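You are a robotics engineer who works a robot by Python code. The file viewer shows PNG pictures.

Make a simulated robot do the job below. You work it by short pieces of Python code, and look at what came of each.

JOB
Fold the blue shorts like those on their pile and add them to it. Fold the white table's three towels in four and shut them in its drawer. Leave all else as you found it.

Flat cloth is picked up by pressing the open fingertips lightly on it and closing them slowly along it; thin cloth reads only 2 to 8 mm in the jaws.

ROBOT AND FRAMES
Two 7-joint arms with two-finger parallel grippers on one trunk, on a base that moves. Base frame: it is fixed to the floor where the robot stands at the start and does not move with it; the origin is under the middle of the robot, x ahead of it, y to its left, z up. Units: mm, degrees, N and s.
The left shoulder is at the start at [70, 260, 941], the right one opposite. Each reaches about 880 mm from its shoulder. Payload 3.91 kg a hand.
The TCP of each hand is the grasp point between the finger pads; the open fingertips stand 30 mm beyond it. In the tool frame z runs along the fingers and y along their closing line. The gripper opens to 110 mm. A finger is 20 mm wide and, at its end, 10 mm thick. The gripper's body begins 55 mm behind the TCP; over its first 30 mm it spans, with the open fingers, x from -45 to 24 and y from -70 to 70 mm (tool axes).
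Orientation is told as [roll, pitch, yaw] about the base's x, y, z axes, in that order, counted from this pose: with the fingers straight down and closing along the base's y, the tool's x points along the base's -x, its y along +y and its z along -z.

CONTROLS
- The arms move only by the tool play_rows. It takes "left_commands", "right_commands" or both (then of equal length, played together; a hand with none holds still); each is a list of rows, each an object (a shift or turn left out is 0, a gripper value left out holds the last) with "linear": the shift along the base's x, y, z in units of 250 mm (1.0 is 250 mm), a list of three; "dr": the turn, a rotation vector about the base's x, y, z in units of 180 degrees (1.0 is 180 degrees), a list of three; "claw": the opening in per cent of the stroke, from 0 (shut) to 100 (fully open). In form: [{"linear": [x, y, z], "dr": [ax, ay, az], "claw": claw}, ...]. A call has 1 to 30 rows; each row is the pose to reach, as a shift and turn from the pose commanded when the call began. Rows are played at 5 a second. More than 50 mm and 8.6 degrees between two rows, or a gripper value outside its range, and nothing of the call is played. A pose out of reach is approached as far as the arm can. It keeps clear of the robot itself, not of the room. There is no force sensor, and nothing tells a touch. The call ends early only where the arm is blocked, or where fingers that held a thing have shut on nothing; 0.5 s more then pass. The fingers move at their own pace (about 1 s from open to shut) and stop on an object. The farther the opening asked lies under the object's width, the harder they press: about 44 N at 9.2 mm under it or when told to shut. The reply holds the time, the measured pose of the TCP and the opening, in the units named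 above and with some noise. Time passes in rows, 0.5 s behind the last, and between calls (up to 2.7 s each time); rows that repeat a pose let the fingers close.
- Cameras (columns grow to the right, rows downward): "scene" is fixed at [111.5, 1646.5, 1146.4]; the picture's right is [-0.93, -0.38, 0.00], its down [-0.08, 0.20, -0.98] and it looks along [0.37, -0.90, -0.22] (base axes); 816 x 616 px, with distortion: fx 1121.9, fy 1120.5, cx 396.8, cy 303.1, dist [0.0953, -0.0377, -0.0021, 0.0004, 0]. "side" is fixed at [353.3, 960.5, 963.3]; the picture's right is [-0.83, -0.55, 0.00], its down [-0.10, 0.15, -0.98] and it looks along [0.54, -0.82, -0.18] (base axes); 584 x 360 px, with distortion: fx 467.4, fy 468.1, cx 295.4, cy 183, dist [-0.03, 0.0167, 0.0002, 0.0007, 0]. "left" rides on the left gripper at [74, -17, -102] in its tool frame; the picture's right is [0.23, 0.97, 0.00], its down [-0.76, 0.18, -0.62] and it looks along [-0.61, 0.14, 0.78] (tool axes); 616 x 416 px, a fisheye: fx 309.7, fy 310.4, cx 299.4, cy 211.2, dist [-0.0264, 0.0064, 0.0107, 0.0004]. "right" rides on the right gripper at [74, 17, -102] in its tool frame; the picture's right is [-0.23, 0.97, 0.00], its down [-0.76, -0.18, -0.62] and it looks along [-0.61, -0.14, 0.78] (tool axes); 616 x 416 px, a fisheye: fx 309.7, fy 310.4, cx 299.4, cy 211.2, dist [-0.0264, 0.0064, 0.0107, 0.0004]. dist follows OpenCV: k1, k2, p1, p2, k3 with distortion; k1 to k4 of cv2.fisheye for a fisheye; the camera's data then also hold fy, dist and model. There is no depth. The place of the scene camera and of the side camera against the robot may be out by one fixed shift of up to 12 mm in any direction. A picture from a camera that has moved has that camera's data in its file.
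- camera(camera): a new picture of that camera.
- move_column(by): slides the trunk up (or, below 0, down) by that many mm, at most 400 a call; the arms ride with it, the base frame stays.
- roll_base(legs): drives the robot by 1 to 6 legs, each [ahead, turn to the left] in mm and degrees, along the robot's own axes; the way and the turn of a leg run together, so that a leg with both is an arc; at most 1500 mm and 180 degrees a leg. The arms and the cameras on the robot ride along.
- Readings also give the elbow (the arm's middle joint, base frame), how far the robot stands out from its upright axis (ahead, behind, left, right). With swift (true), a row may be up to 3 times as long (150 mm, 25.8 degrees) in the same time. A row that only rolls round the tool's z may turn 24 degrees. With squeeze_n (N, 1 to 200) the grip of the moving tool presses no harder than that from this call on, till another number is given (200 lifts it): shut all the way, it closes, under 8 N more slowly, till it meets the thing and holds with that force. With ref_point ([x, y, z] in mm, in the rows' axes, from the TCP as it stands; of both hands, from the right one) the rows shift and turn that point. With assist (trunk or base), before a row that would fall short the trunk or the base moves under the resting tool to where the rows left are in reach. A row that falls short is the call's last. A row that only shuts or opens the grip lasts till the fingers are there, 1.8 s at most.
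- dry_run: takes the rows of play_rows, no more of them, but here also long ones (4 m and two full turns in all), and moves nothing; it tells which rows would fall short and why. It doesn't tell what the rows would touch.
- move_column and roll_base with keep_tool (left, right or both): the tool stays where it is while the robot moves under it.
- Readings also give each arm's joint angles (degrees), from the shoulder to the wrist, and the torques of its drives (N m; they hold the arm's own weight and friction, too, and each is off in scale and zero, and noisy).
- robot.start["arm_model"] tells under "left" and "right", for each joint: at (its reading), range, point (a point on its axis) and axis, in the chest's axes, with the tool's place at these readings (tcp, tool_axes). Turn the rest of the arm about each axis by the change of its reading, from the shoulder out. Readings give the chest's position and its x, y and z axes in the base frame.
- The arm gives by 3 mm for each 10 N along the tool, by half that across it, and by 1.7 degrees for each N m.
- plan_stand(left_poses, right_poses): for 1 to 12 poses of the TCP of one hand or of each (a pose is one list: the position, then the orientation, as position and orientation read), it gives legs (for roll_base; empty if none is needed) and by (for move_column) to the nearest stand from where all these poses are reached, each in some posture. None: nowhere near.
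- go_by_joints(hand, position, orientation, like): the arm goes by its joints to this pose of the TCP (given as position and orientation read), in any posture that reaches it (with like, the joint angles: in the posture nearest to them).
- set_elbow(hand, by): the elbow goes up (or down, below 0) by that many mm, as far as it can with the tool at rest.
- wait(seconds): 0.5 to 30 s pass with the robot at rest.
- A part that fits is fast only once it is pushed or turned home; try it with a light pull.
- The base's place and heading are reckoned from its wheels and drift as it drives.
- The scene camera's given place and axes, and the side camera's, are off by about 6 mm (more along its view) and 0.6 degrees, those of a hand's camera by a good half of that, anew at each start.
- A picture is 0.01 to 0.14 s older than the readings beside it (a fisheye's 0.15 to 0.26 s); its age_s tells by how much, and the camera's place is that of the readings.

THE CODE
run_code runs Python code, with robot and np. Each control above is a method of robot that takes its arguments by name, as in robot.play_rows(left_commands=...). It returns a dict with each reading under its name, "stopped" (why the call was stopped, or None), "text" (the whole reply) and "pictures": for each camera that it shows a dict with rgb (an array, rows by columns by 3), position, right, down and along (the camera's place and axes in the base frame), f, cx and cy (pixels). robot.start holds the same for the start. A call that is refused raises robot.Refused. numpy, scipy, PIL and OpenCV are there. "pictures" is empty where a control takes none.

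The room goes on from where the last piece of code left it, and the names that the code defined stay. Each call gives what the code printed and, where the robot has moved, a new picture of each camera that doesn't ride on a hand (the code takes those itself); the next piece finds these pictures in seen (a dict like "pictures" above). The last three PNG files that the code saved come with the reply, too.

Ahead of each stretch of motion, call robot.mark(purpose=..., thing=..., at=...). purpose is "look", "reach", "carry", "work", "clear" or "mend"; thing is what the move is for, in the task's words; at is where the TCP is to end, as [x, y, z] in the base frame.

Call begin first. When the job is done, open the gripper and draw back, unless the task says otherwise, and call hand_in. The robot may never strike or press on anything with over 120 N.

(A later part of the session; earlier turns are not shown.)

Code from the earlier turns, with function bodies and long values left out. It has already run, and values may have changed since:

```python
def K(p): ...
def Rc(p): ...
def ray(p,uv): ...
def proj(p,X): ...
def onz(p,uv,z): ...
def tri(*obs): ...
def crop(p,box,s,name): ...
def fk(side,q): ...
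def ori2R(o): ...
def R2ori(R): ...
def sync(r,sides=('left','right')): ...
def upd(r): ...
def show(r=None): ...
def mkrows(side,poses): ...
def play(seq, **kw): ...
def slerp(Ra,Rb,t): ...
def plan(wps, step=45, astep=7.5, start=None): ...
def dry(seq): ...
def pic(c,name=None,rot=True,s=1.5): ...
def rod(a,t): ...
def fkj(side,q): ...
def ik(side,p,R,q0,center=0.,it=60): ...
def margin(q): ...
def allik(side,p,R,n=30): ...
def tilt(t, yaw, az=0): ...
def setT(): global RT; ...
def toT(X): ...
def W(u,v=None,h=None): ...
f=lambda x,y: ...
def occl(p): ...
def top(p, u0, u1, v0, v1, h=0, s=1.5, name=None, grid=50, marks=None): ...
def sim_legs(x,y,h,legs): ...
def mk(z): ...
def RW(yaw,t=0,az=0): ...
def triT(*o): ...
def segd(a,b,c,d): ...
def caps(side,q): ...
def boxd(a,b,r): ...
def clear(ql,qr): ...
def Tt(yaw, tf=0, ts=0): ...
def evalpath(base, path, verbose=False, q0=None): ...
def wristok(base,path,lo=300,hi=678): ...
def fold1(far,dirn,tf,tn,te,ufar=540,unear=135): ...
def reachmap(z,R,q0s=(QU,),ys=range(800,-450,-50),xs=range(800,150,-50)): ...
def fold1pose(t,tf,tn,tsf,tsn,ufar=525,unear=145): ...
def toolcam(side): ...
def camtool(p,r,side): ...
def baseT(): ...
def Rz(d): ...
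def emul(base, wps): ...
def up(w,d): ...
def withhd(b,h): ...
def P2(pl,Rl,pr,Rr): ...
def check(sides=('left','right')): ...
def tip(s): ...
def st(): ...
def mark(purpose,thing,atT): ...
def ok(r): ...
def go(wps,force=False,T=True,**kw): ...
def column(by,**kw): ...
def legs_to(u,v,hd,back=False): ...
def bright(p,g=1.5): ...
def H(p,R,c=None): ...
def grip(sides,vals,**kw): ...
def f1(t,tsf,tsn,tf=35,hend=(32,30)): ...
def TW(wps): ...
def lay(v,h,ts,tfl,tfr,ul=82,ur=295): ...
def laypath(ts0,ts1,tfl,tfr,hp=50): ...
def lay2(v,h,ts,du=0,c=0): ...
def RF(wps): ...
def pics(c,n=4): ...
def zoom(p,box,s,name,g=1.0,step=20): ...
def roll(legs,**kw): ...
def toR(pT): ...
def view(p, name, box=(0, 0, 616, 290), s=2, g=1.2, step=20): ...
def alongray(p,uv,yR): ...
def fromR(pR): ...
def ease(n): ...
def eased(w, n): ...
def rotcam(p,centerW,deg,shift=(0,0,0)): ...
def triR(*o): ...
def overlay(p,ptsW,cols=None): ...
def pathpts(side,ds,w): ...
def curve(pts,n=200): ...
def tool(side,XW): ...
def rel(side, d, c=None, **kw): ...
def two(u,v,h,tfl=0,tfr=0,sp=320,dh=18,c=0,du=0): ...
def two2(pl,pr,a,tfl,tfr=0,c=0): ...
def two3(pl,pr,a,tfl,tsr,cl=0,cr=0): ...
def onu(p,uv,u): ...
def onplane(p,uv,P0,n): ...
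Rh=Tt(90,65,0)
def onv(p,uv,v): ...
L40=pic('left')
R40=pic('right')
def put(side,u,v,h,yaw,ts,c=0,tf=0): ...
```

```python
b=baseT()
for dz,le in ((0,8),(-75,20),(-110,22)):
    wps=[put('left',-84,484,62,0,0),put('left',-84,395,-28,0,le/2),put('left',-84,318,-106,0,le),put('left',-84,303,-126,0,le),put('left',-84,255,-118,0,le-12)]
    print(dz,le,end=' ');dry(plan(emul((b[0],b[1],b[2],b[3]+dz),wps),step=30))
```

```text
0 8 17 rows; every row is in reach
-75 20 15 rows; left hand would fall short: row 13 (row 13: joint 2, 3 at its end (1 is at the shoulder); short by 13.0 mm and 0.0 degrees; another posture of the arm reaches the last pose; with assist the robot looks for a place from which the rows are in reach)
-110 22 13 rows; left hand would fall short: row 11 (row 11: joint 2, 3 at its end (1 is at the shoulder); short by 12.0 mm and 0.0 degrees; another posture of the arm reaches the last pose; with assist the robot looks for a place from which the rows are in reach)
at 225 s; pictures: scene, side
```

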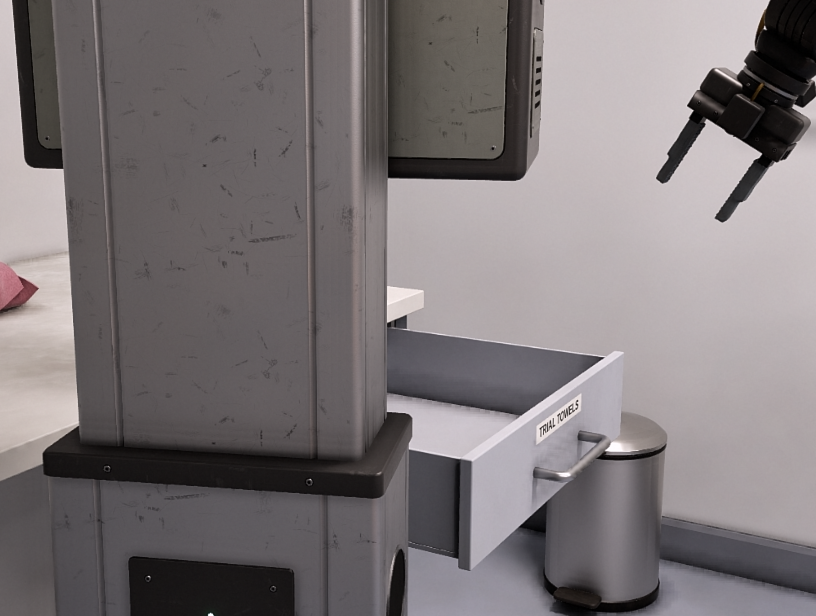

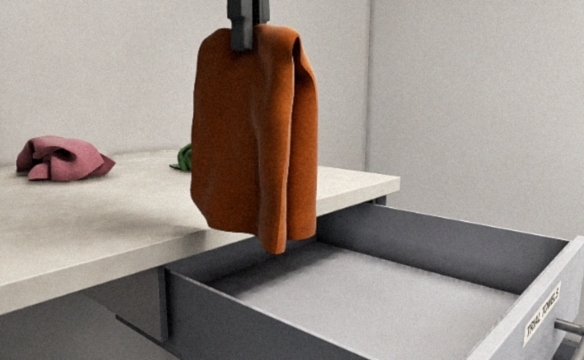

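```python
go([dict(put('left',-84,468,125,0,0),step=30),dict(put('left',-84,484,62,0,0),step=25),dict(put('left',-84,395,-28,0,8),step=26),dict(put('left',-84,318,-106,0,13),step=26)]);st()
L41=pic('left');R41=pic('right');zoom(L41,(0,0,616,290),1.8,'a.png',1.1,50);zoom(R41,(100,0,400,290),3,'b.png',1.1,50)
```

```text
16 rows; every row is in reach
t 228.3 baseT [-291.1  790.9  -70.9  445.6] stopped None
  left tip [ -84.2  317.2 -105.6] w 8.5 q [  71.  -16. -133.   36.  -61.   26. -138.] tq [29.17, -4.16, 3.85, -2.12, -0.29, 0.07, -0.24]
  right tip [-440.8  230.   189.9] w 65.8 q [ 106.   68. -111.  116.  -53.   14.  -20.] tq [15.8, -2.89, 8.71, -4.11, 1.08, 0.32, 0.06]
at 228 s; pictures: scene, side, a.png, b.png
```

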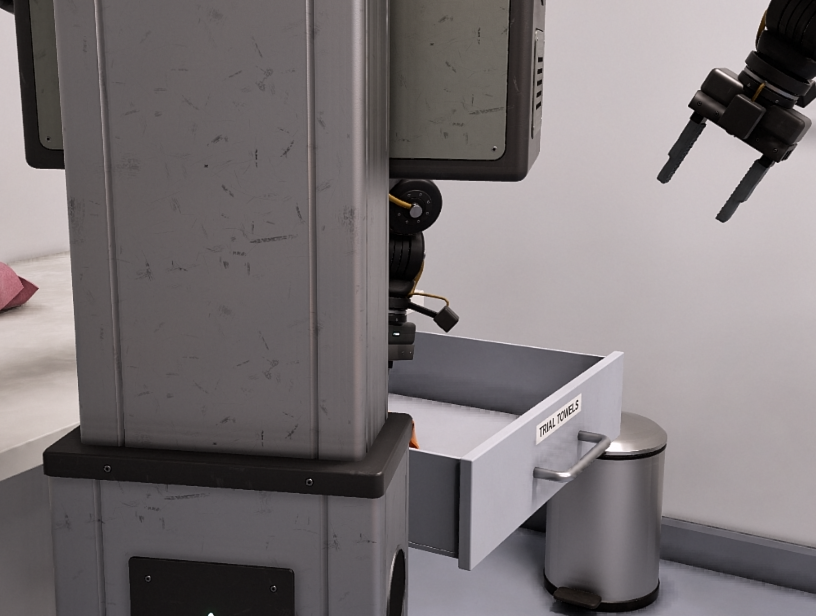

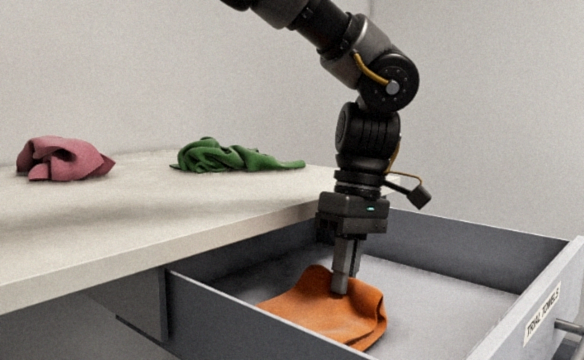

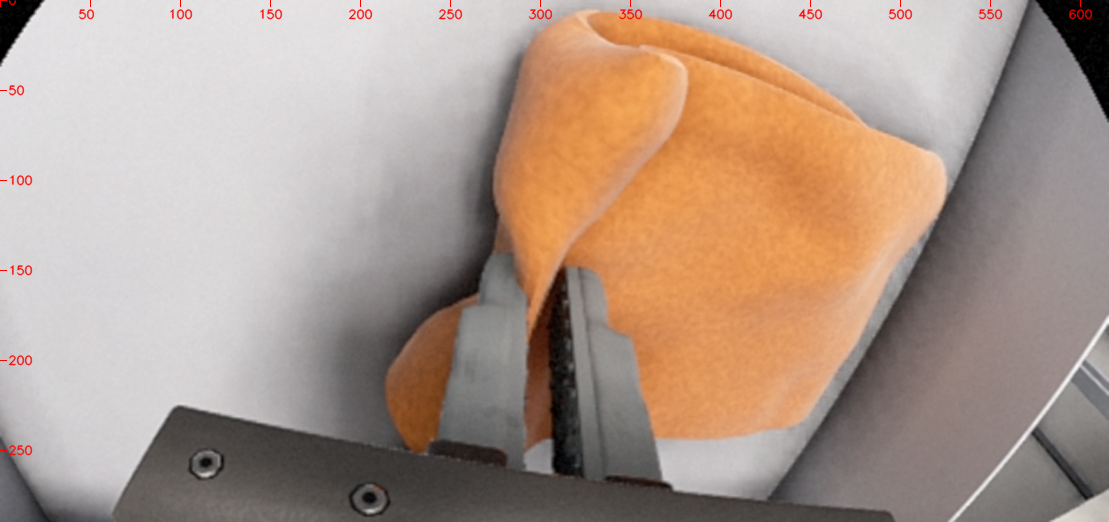

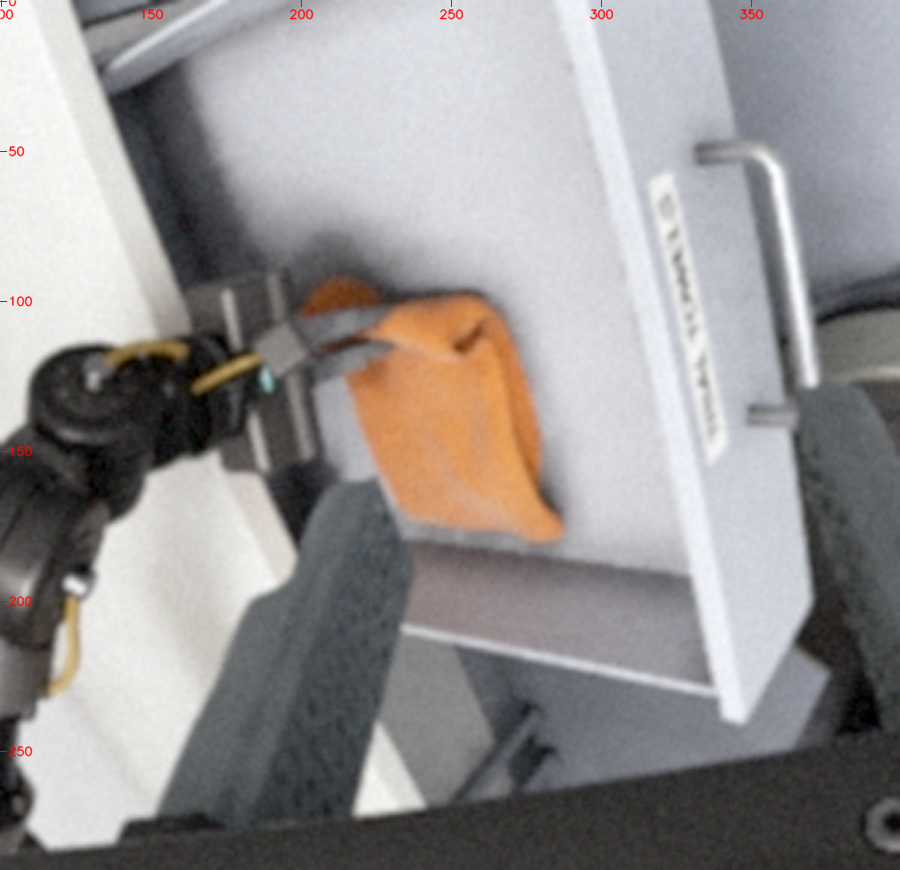

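```python
mark('clear','orange towel',[-60,330,230])
go([dict(put('left',-84,308,-114,0,12),n=1),dict(put('left',-84,308,-114,0,12,26),n=1),dict(put('left',-86,250,-114,0,-2,26),n=4),dict(put('left',-90,270,-20,0,-2,40)),dict(put('left',-80,350,130,10,0,60))]);st()
L42=pic('left');R42=pic('right');zoom(L42,(0,0,616,290),1.8,'a.png',1.0,50);_=top(L42,-260,30,150,560,-130,2.4,'b.png');crop(bright(pic('side'),1.1),(200,220,440,360),4,'c.png')
```

```text
13 rows; every row is in reach
t 232.0 baseT [-290.2  791.4  -70.9  445.5] stopped None
  left tip [-80.  350.4 130.7] w 65.9 q [ 101.    6. -112.  100.  -68.    8.  -96.] tq [27.29, 0.76, 8.34, -0.74, 0.04, -0.15, -0.15]
  right tip [-440.1  230.4  190.2] w 65.8 q [ 106.   68. -111.  116.  -53.   14.  -20.] tq [16.15, -2.34, 8.51, -3.38, 0.93, 0.25, 0.09]
at 232 s; pictures: scene, side, a.png, b.png, c.png
```

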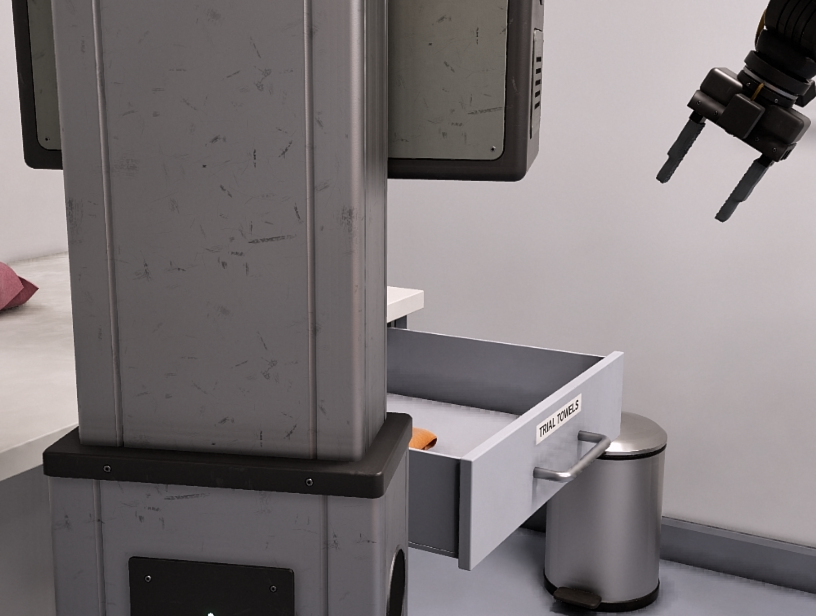

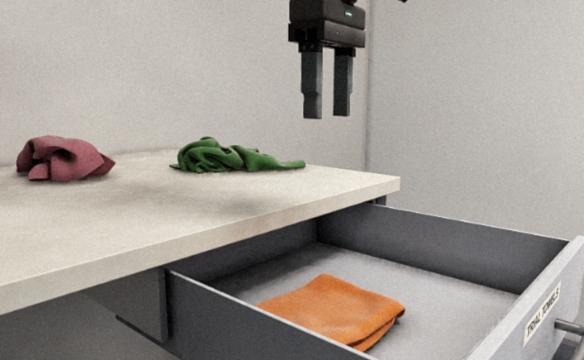

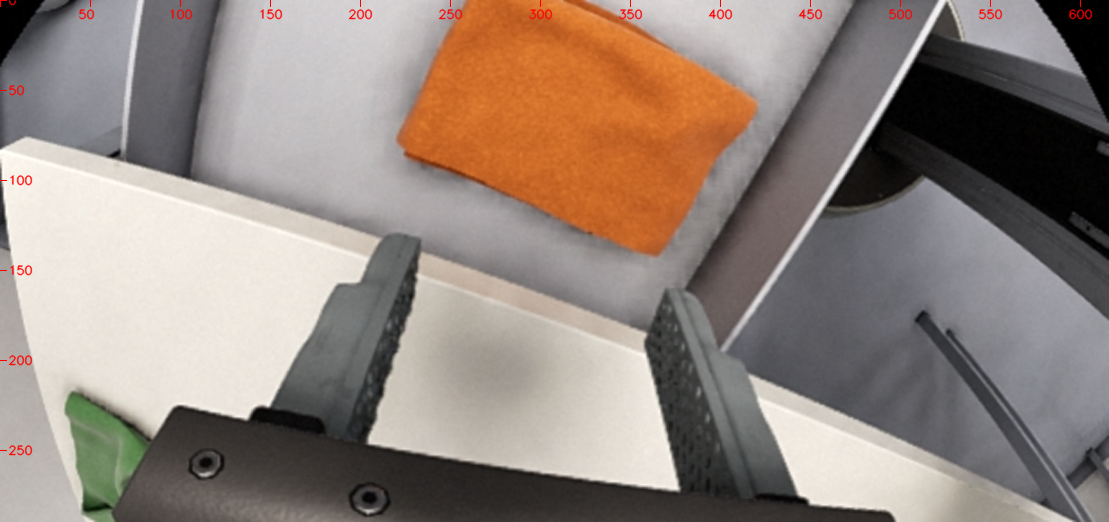

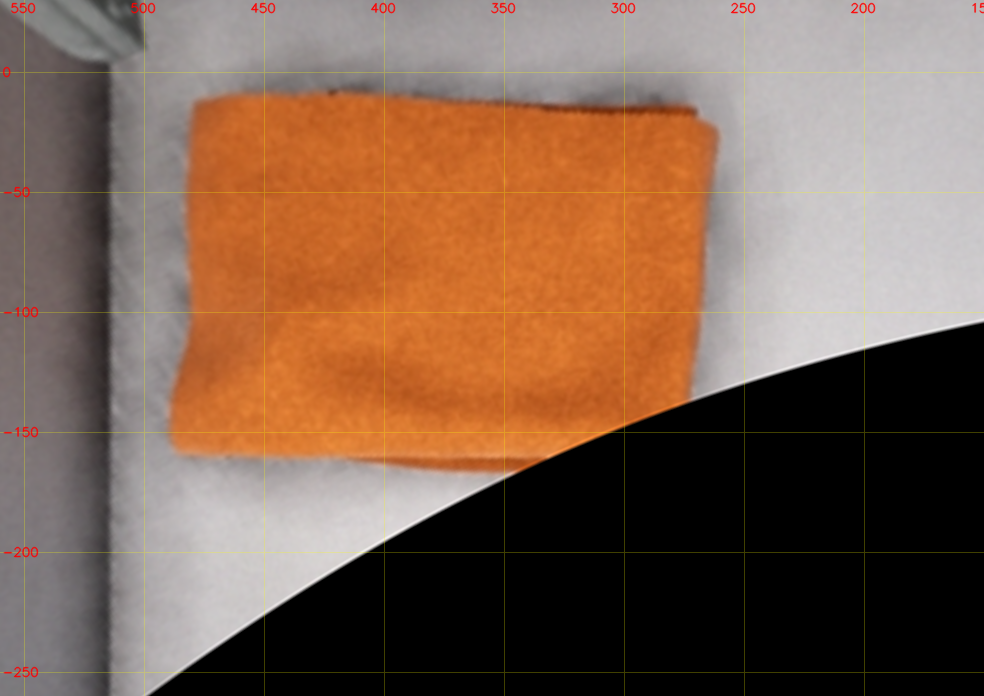

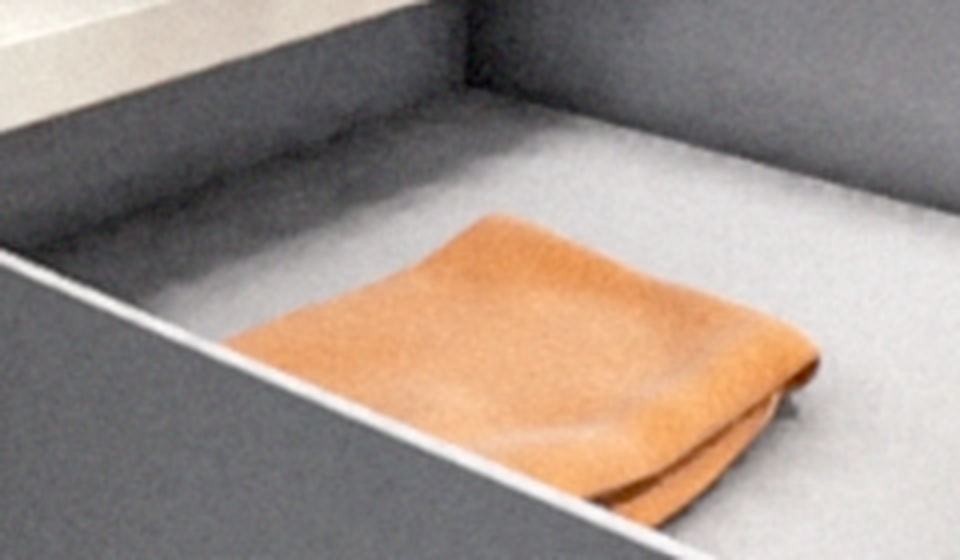

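```python
Gc=toT(onz(L42,(35,218),803));print(Gc)
B2=(-191,732,-31,446)
def lean(yaw,t,az): return tilt(t,yaw,az)
Rg1=lean(135,15,-45)
mark('reach','green towel',[240,90,35])
wl=H(Rz(-31)@np.array([500,220,300.])+[B2[0],B2[1],0],Rz(-31)@Tt(-110,0,-15),80)
go(emul(B2,[{'left':wl,'right':H([225,100,190],Rg1,36)}]),T=False,astep=8.4)
r=roll(legs_to(*B2[:3])[:2]);st()
R43=pics('right',3);zoom(R43,(100,0,500,290),2.6,'a.png',1.2,20);_=top(bright(R43,1.1),130,540,-20,340,4,2.4,'b.png',grid=25)
```

```text
[209.8  39.    3.5]
21 rows; every row is in reach
t 241.5 baseT [-190.7  730.   -31.8  445.2] stopped None
  left tip [349.9 654.  299.6] w 86.9 q [ 119.   40. -107.  110.  -70.   27.   53.] tq [23.75, -5.08, 8.44, -2.78, 0.68, 0.08, -0.33]
  right tip [216.4  93.2 189.2] w 38.9 q [ 106.   29. -120.   74.  -65.    7.  -30.] tq [25.84, -0.56, 7.47, -6.2, 0.24, -0.09, 0.07]
at 242 s; pictures: scene, side, a.png, b.png
```

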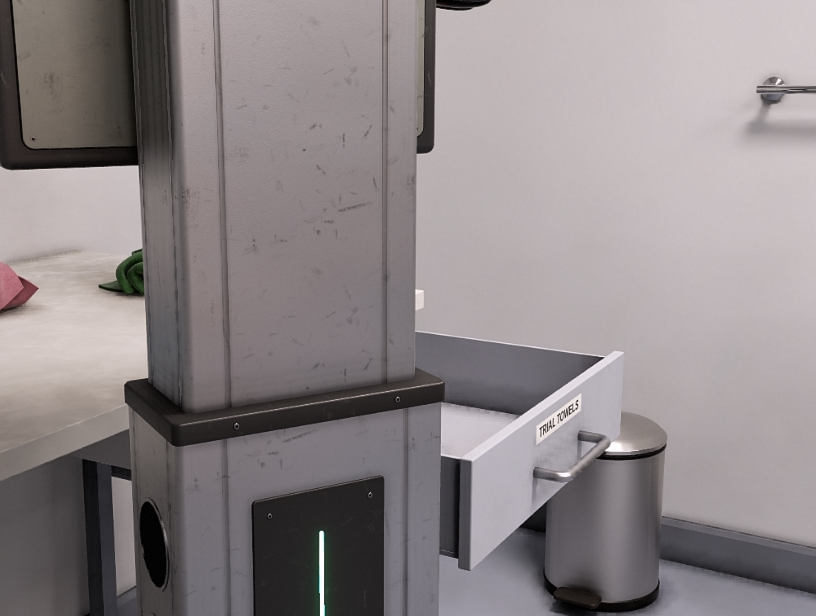

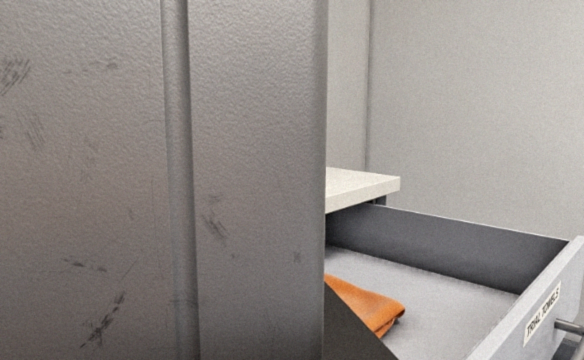

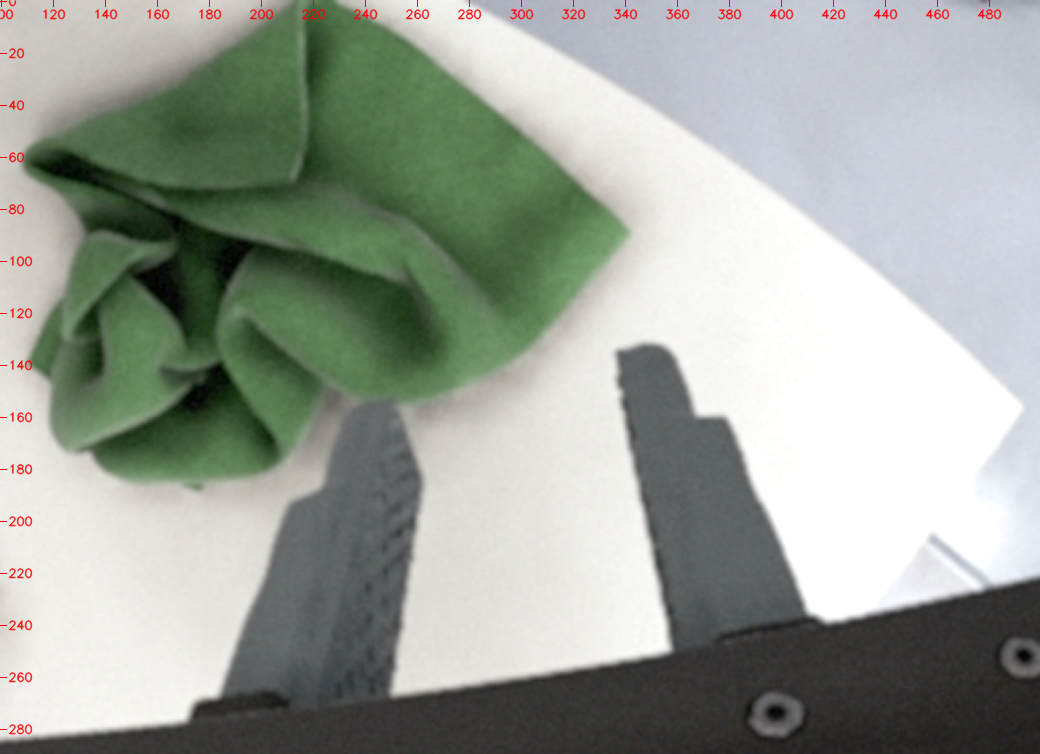

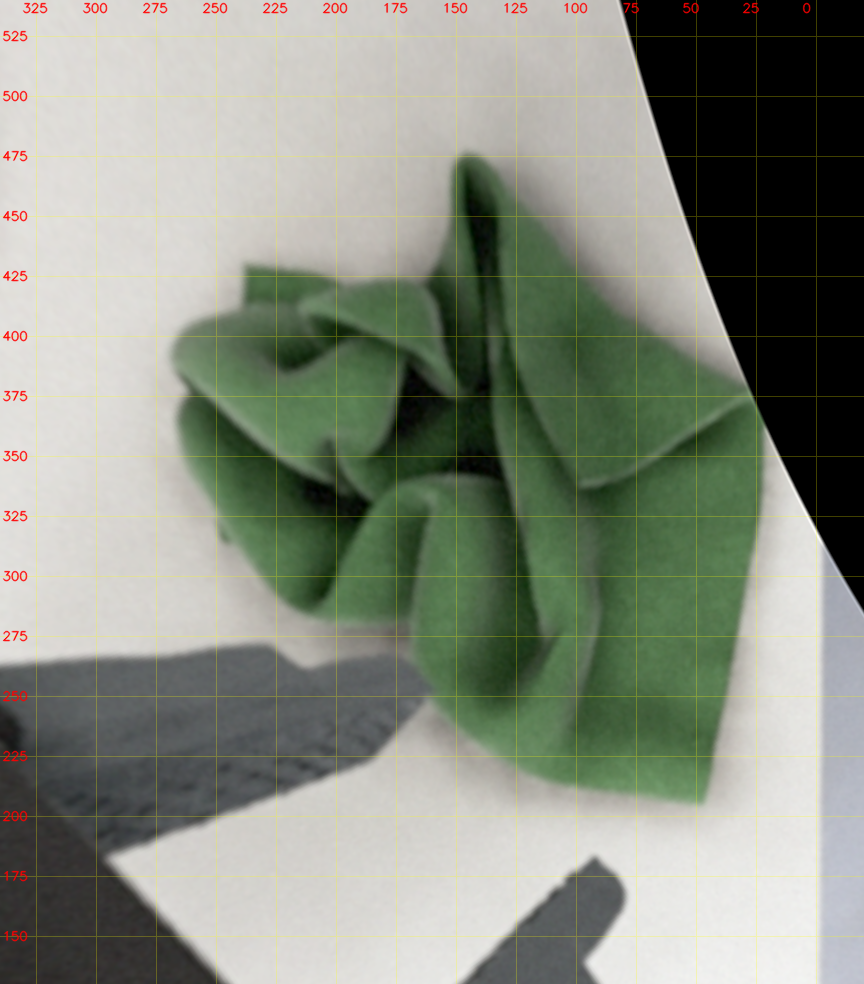

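```python
Rg1=lean(128,15,-52)
go([{'right':H([229,66,32],Rg1,31),'step':40}]);st()
R44=pics('right',2);zoom(overlay(R44,*pathpts('right',(0,12,24),34)),(180,40,420,240),4.2,'a.png',1.2,20)
```

```text
5 rows; every row is in reach
t 243.1 baseT [-191.7  730.8  -31.8  445.2] stopped None
  left tip [349.1 654.8 300.2] w 86.9 q [ 119.   40. -107.  110.  -70.   27.   53.] tq [23.07, -5.41, 8.84, -2.38, 0.71, -0.06, -0.22]
  right tip [227.9  66.7  33.5] w 35.9 q [  88.   23. -122.   54.  -53.    5.  -32.] tq [27.46, 0.99, 5.81, -6.48, 0.38, -0.11, 0.08]
at 243 s; pictures: scene, side, a.png
```

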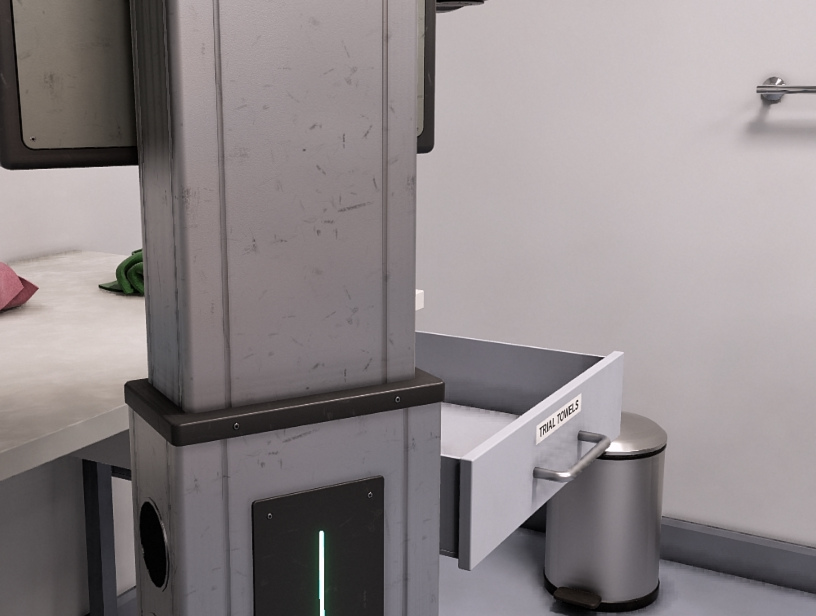

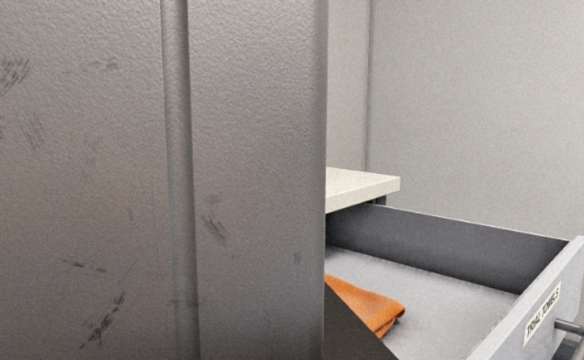

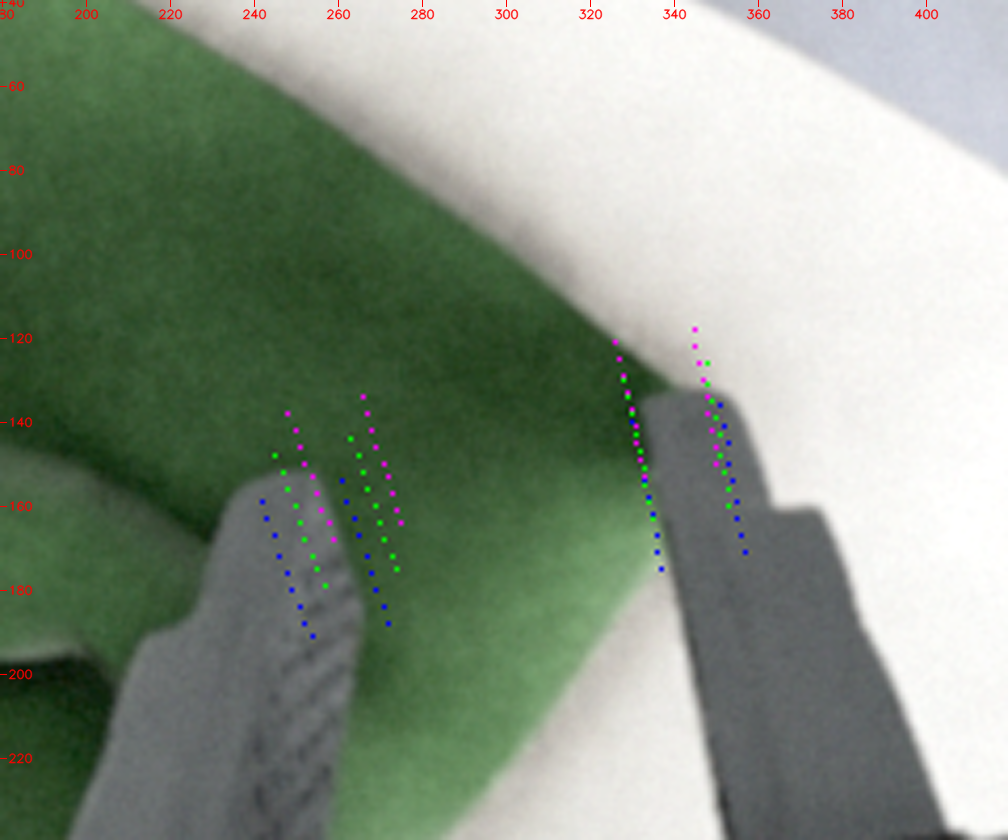

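```python
mark('work','green towel',[225,72,32])
go([{'right':H([229.5,66.5,2.5],Rg1,31),'step':12}]);st()
R45=pic('right')
go([{'right':(None,None,13),'n':2},{'right':(None,None,0)}]);st()
R46=pic('right');zoom(R45,(180,40,420,240),3.5,'a.png',1.3,20);zoom(R46,(180,40,420,240),3.5,'b.png',1.3,20)
```

```text
3 rows; every row is in reach
t 244.3 baseT [-192.1  731.5  -31.8  445.3] stopped None
  left tip [348.6 655.3 300.3] w 86.9 q [ 119.   40. -107.  110.  -70.   27.   53.] tq [23.22, -4.67, 8.6, -2.63, 0.68, -0.03, -0.24]
  right tip [229.3  66.7   7.4] w 32.9 q [  85.   21. -122.   49.  -51.    5.  -34.] tq [23.01, 1.81, 4.73, -4.93, 0.38, 0.08, 0.2]
3 rows; every row is in reach
!!  right off by [-0.   0.7  5.2] 0.4
t 246.3 baseT [-192.   731.4  -31.8  445.2] stopped None
  left tip [348.7 655.3 300.4] w 86.9 q [ 119.   40. -107.  110.  -70.   27.   53.] tq [23.39, -4.98, 8.84, -2.7, 0.69, -0.06, -0.28]
  right tip [229.5  67.1   7.8] w 4.4 q [  85.   21. -122.   50.  -51.    5.  -33.] tq [22.15, 1.21, 4.15, -4.66, -0.19, 0.35, 0.16]
at 246 s; pictures: scene, side, a.png, b.png
```

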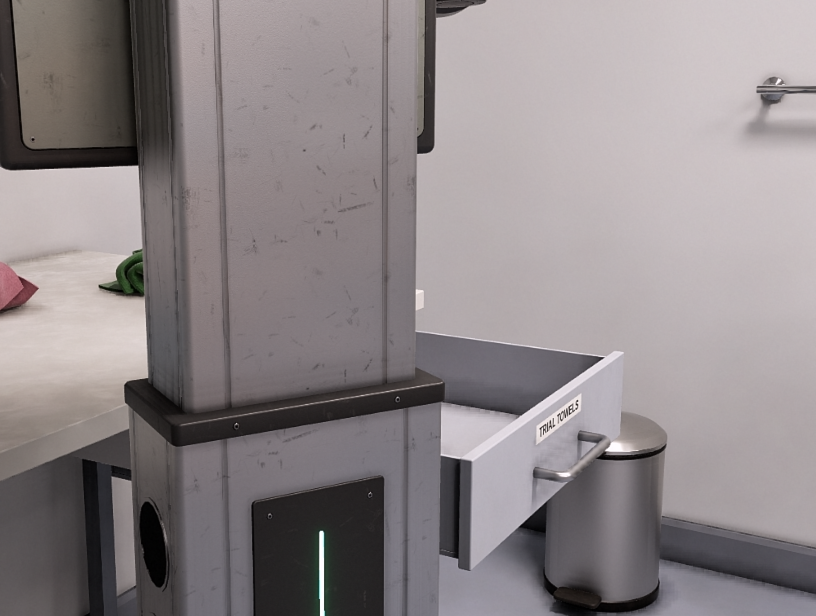

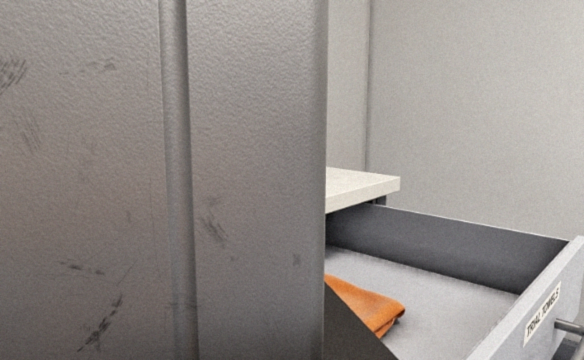

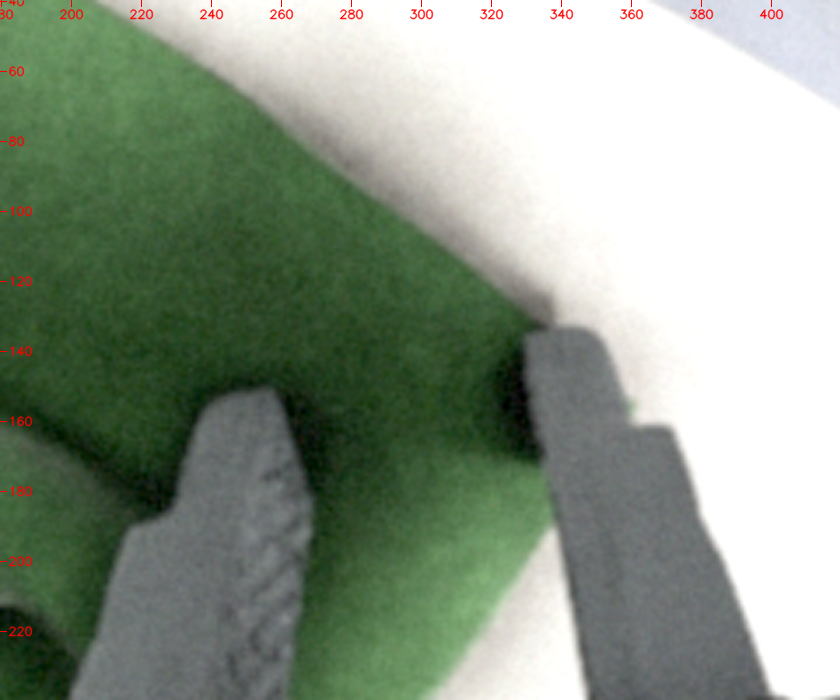

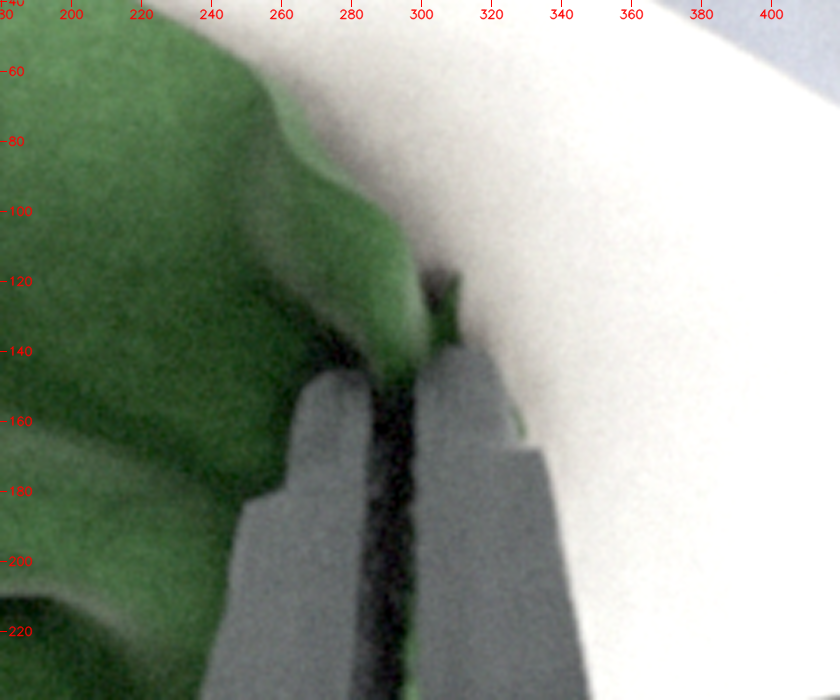

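```python
mark('carry','green towel',fromR([480,-90,560]))
go([{'right':H([240,80,90],lean(132,12,-52),0),'step':28},{'right':H([250,190,300],Tt(170),0),'step':38}]+RF([{'right':H([490,-130,490],Tt(240),0),'left':H([480,235,330],Tt(-90,0,-55),60),'step':36},{'right':H([480,-90,530],Tt(255),0),'n':4}]));st()
```

```text
23 rows; every row is in reach
t 251.4 baseT [-191.1  730.8  -31.8  445.2] stopped None
  left tip [339.5 679.8 330.9] w 65.9 q [104.  66. -96. 111. -45.  41.  67.] tq [19.32, -4.49, 9.31, -1.13, 1.81, 0.13, -0.18]
  right tip [168.9 402.9 531.5] w 4.2 q [ 154.   -0. -130.   80.  -70.   70.  -97.] tq [16.89, 6.94, 3.42, -9.69, 0.07, 0.04, 0.01]
at 252 s; pictures: scene, side
```

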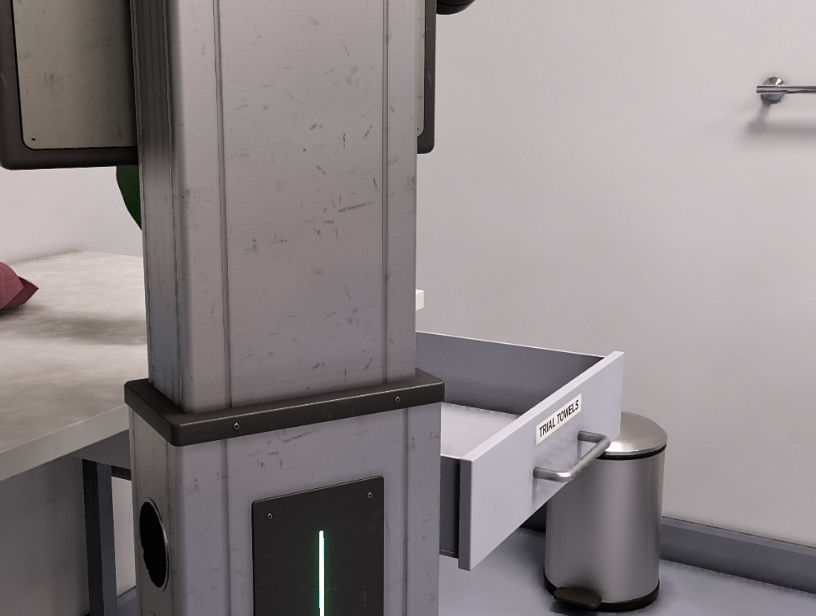

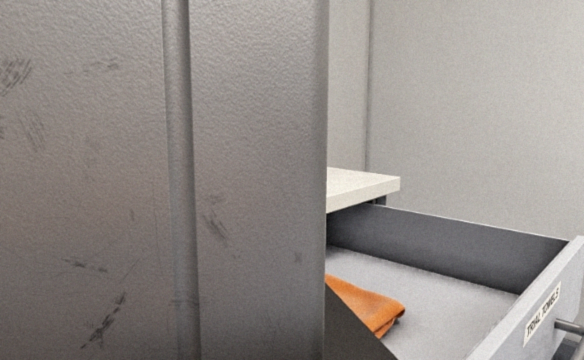

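```python
r=robot.wait(seconds=1.5);upd(r)
L47=pic('left');R47=pic('right');view(L47,'a.png',(170,0,430,280),3.6,1.6);zoom(R47,(150,0,450,260),3.2,'b.png',1.4)
```

```text
at 257 s; pictures: scene, side, a.png, b.png
```

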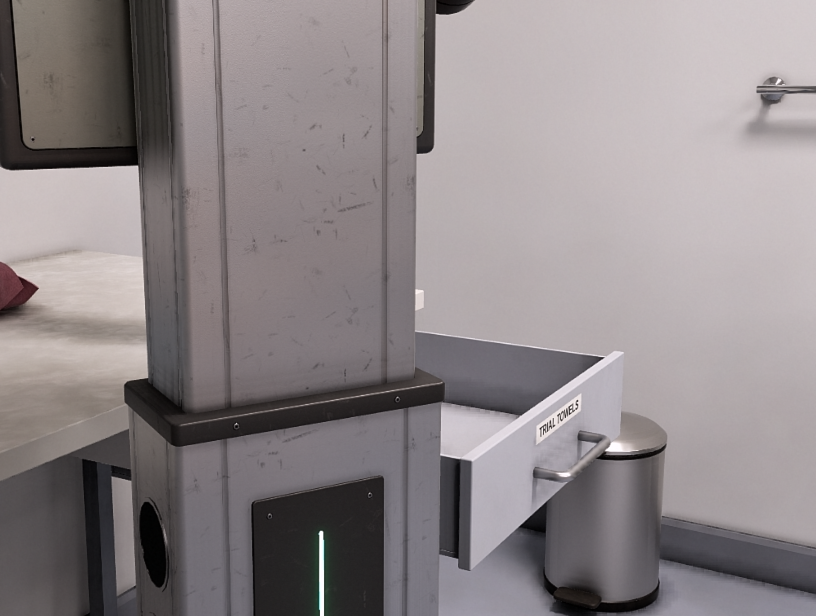

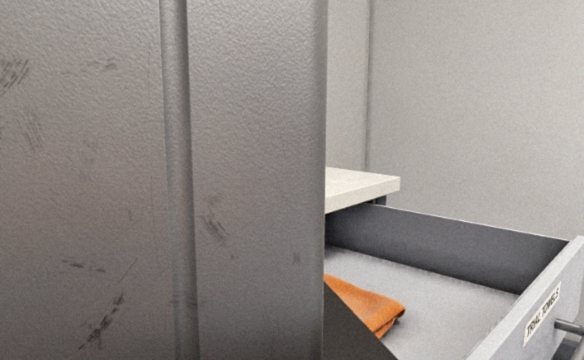

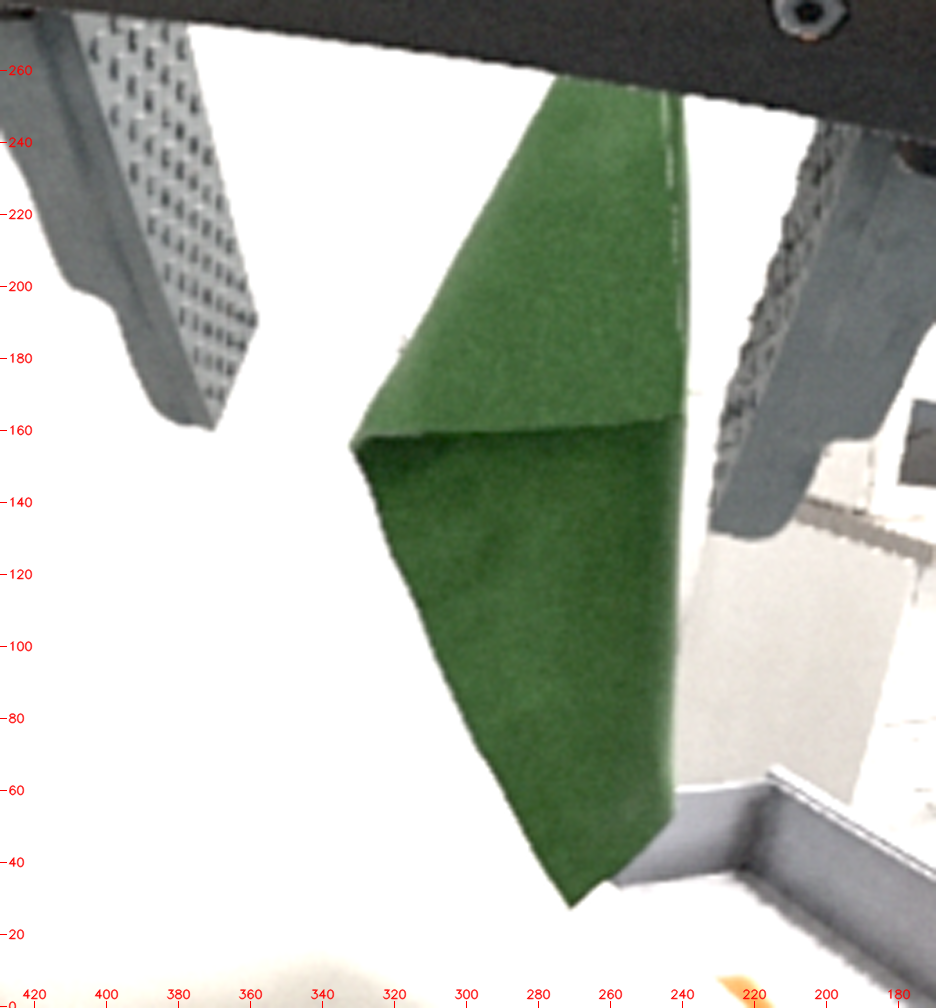

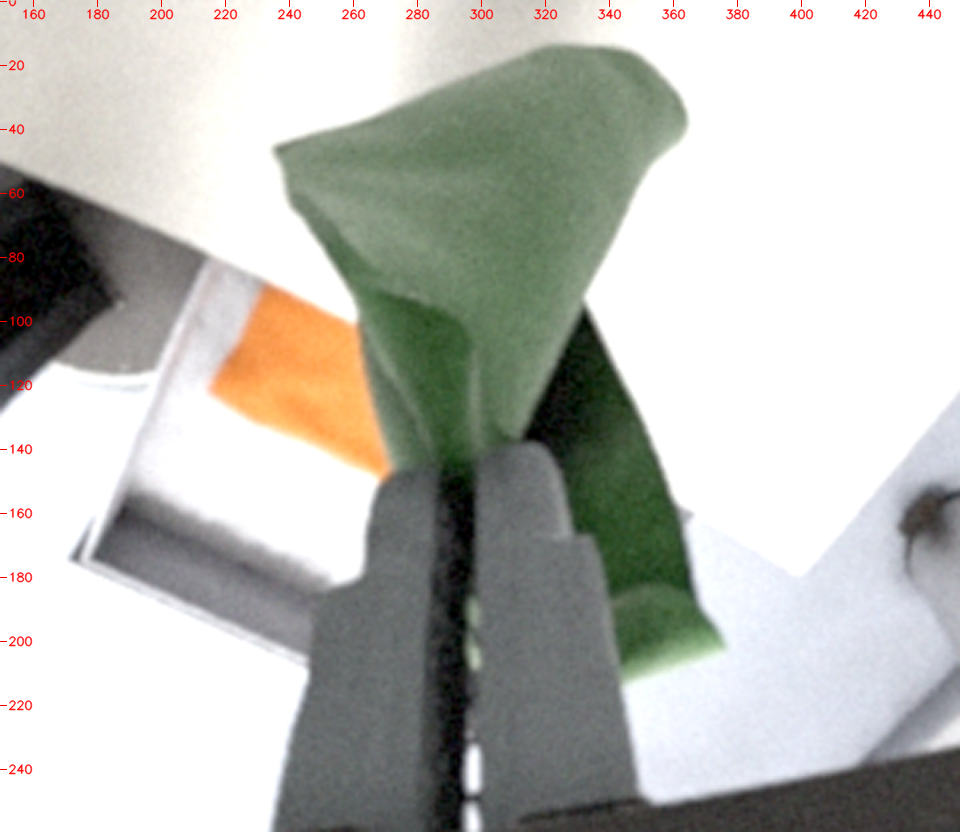

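```python
g=toR(tip('right'));gW=W(tip('right'))
Bc,e=triR((L47,(239.5,164)),(R47,(236,46)));print('B',Bc,e,np.linalg.norm(Bc-g))
print('lobe',triR((L47,(332,156)),(R47,(364,37))))
cR=curve([(236,46),(262,38),(290,26),(320,14),(345,15),(358,24),(364,37)],80)
for uv in [(252,163),(265,161.5),(280,160.5),(300,159.5),(320,158.5)]:
    best=min((triR((L47,uv),(R47,q)) for q in cR),key=lambda x:sum(x[1]));print(uv,best)
print('low',alongray(L47,(271,27),-90),alongray(L47,(271,27),-130))
```

```text
B [430.1 -29.  318.3] [0.9, 1.2] 226.2477930759326
lobe (array([564.7, -93.1, 274.2]), [0.1, 0.1])
(252, 163) (array([444.8, -32.7, 314.1]), [0.2, 0.3])
(265, 161.5) (array([461.8, -36.8, 308.5]), [0.2, 0.3])
(280, 160.5) (array([481.7, -38.9, 303.2]), [0.3, 0.3])
(300, 159.5) (array([509.6, -41.6, 296.1]), [0.2, 0.2])
(320, 158.5) (array([538.2, -48.4, 288.1]), [0.0, 0.0])
low [424. -90.  73.] [ 420.9 -130.    50. ]
at 257 s; pictures: none, as the robot has not moved
```

```python
rot=-55
Bn=np.array([g[0],g[1],0])+Rz(rot)@(Bc-[g[0],g[1],0]);print(Bn)
Rg=Rz(25)@Tt(-90,0,-84);dirn=Rg[:,2]
tgt=Bn+[0,0,10]+37*np.array([dirn[0],dirn[1],0]);print(tgt)
mark('reach','green towel',fromR(tgt-30*dirn))
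go(eased(RF([{'right':H([480,-90,530],Tt(255+rot),0),'left':H(tgt-dirn*90,Rg,40)}])[0],13),T=False);st()
```

```text
[500.3 -15.5 318.3]
[515.8 -48.8 328.3]
13 rows; every row is in reach
t 261.0 baseT [-191.6  730.7  -31.8  445.5] stopped None
  left tip [231.1 507.3 338.5] w 45.9 q [ 77.  51. -92. 135.   2. -20.  76.] tq [19.87, 2.43, 9.45, 2.44, 2.59, 0.09, -0.19]
  right tip [168.5 402.5 530.7] w 4.2 q [ 154.   -0. -130.   80.  -70.   69.  -41.] tq [17.6, 6.55, 2.69, -9.73, -0.08, 0.09, 0.19]
at 261 s; pictures: scene, side
```

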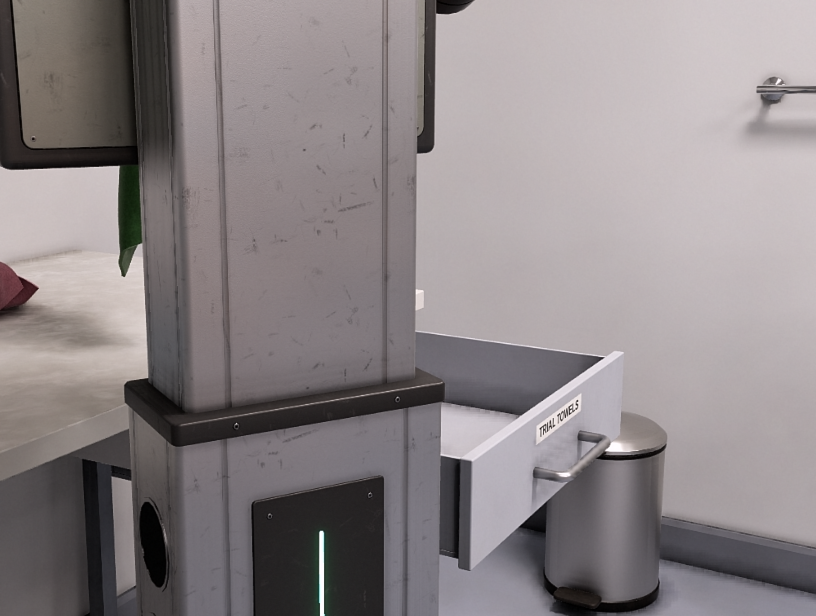

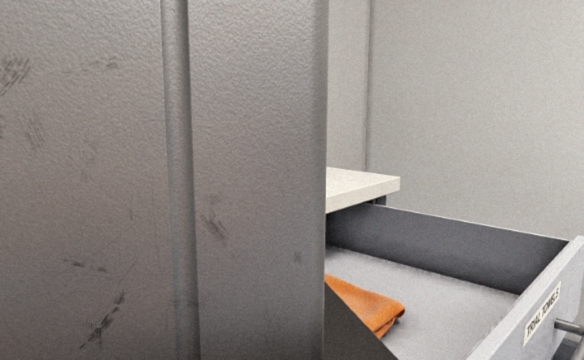

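```python
L48=pic('left');R48=pic('right');print(proj(L48,W(fromR(Bn))),proj(R48,W(fromR(Bn))))
view(overlay(L48,*pathpts('left',(30,55,90),44)),'a.png',(200,0,440,260),4,1.6);zoom(R48,(150,0,450,260),3.2,'b.png',1.4)
```

```text
[306.2 102.5] [234.7  47.5]
at 262 s; pictures: a.png, b.png
```

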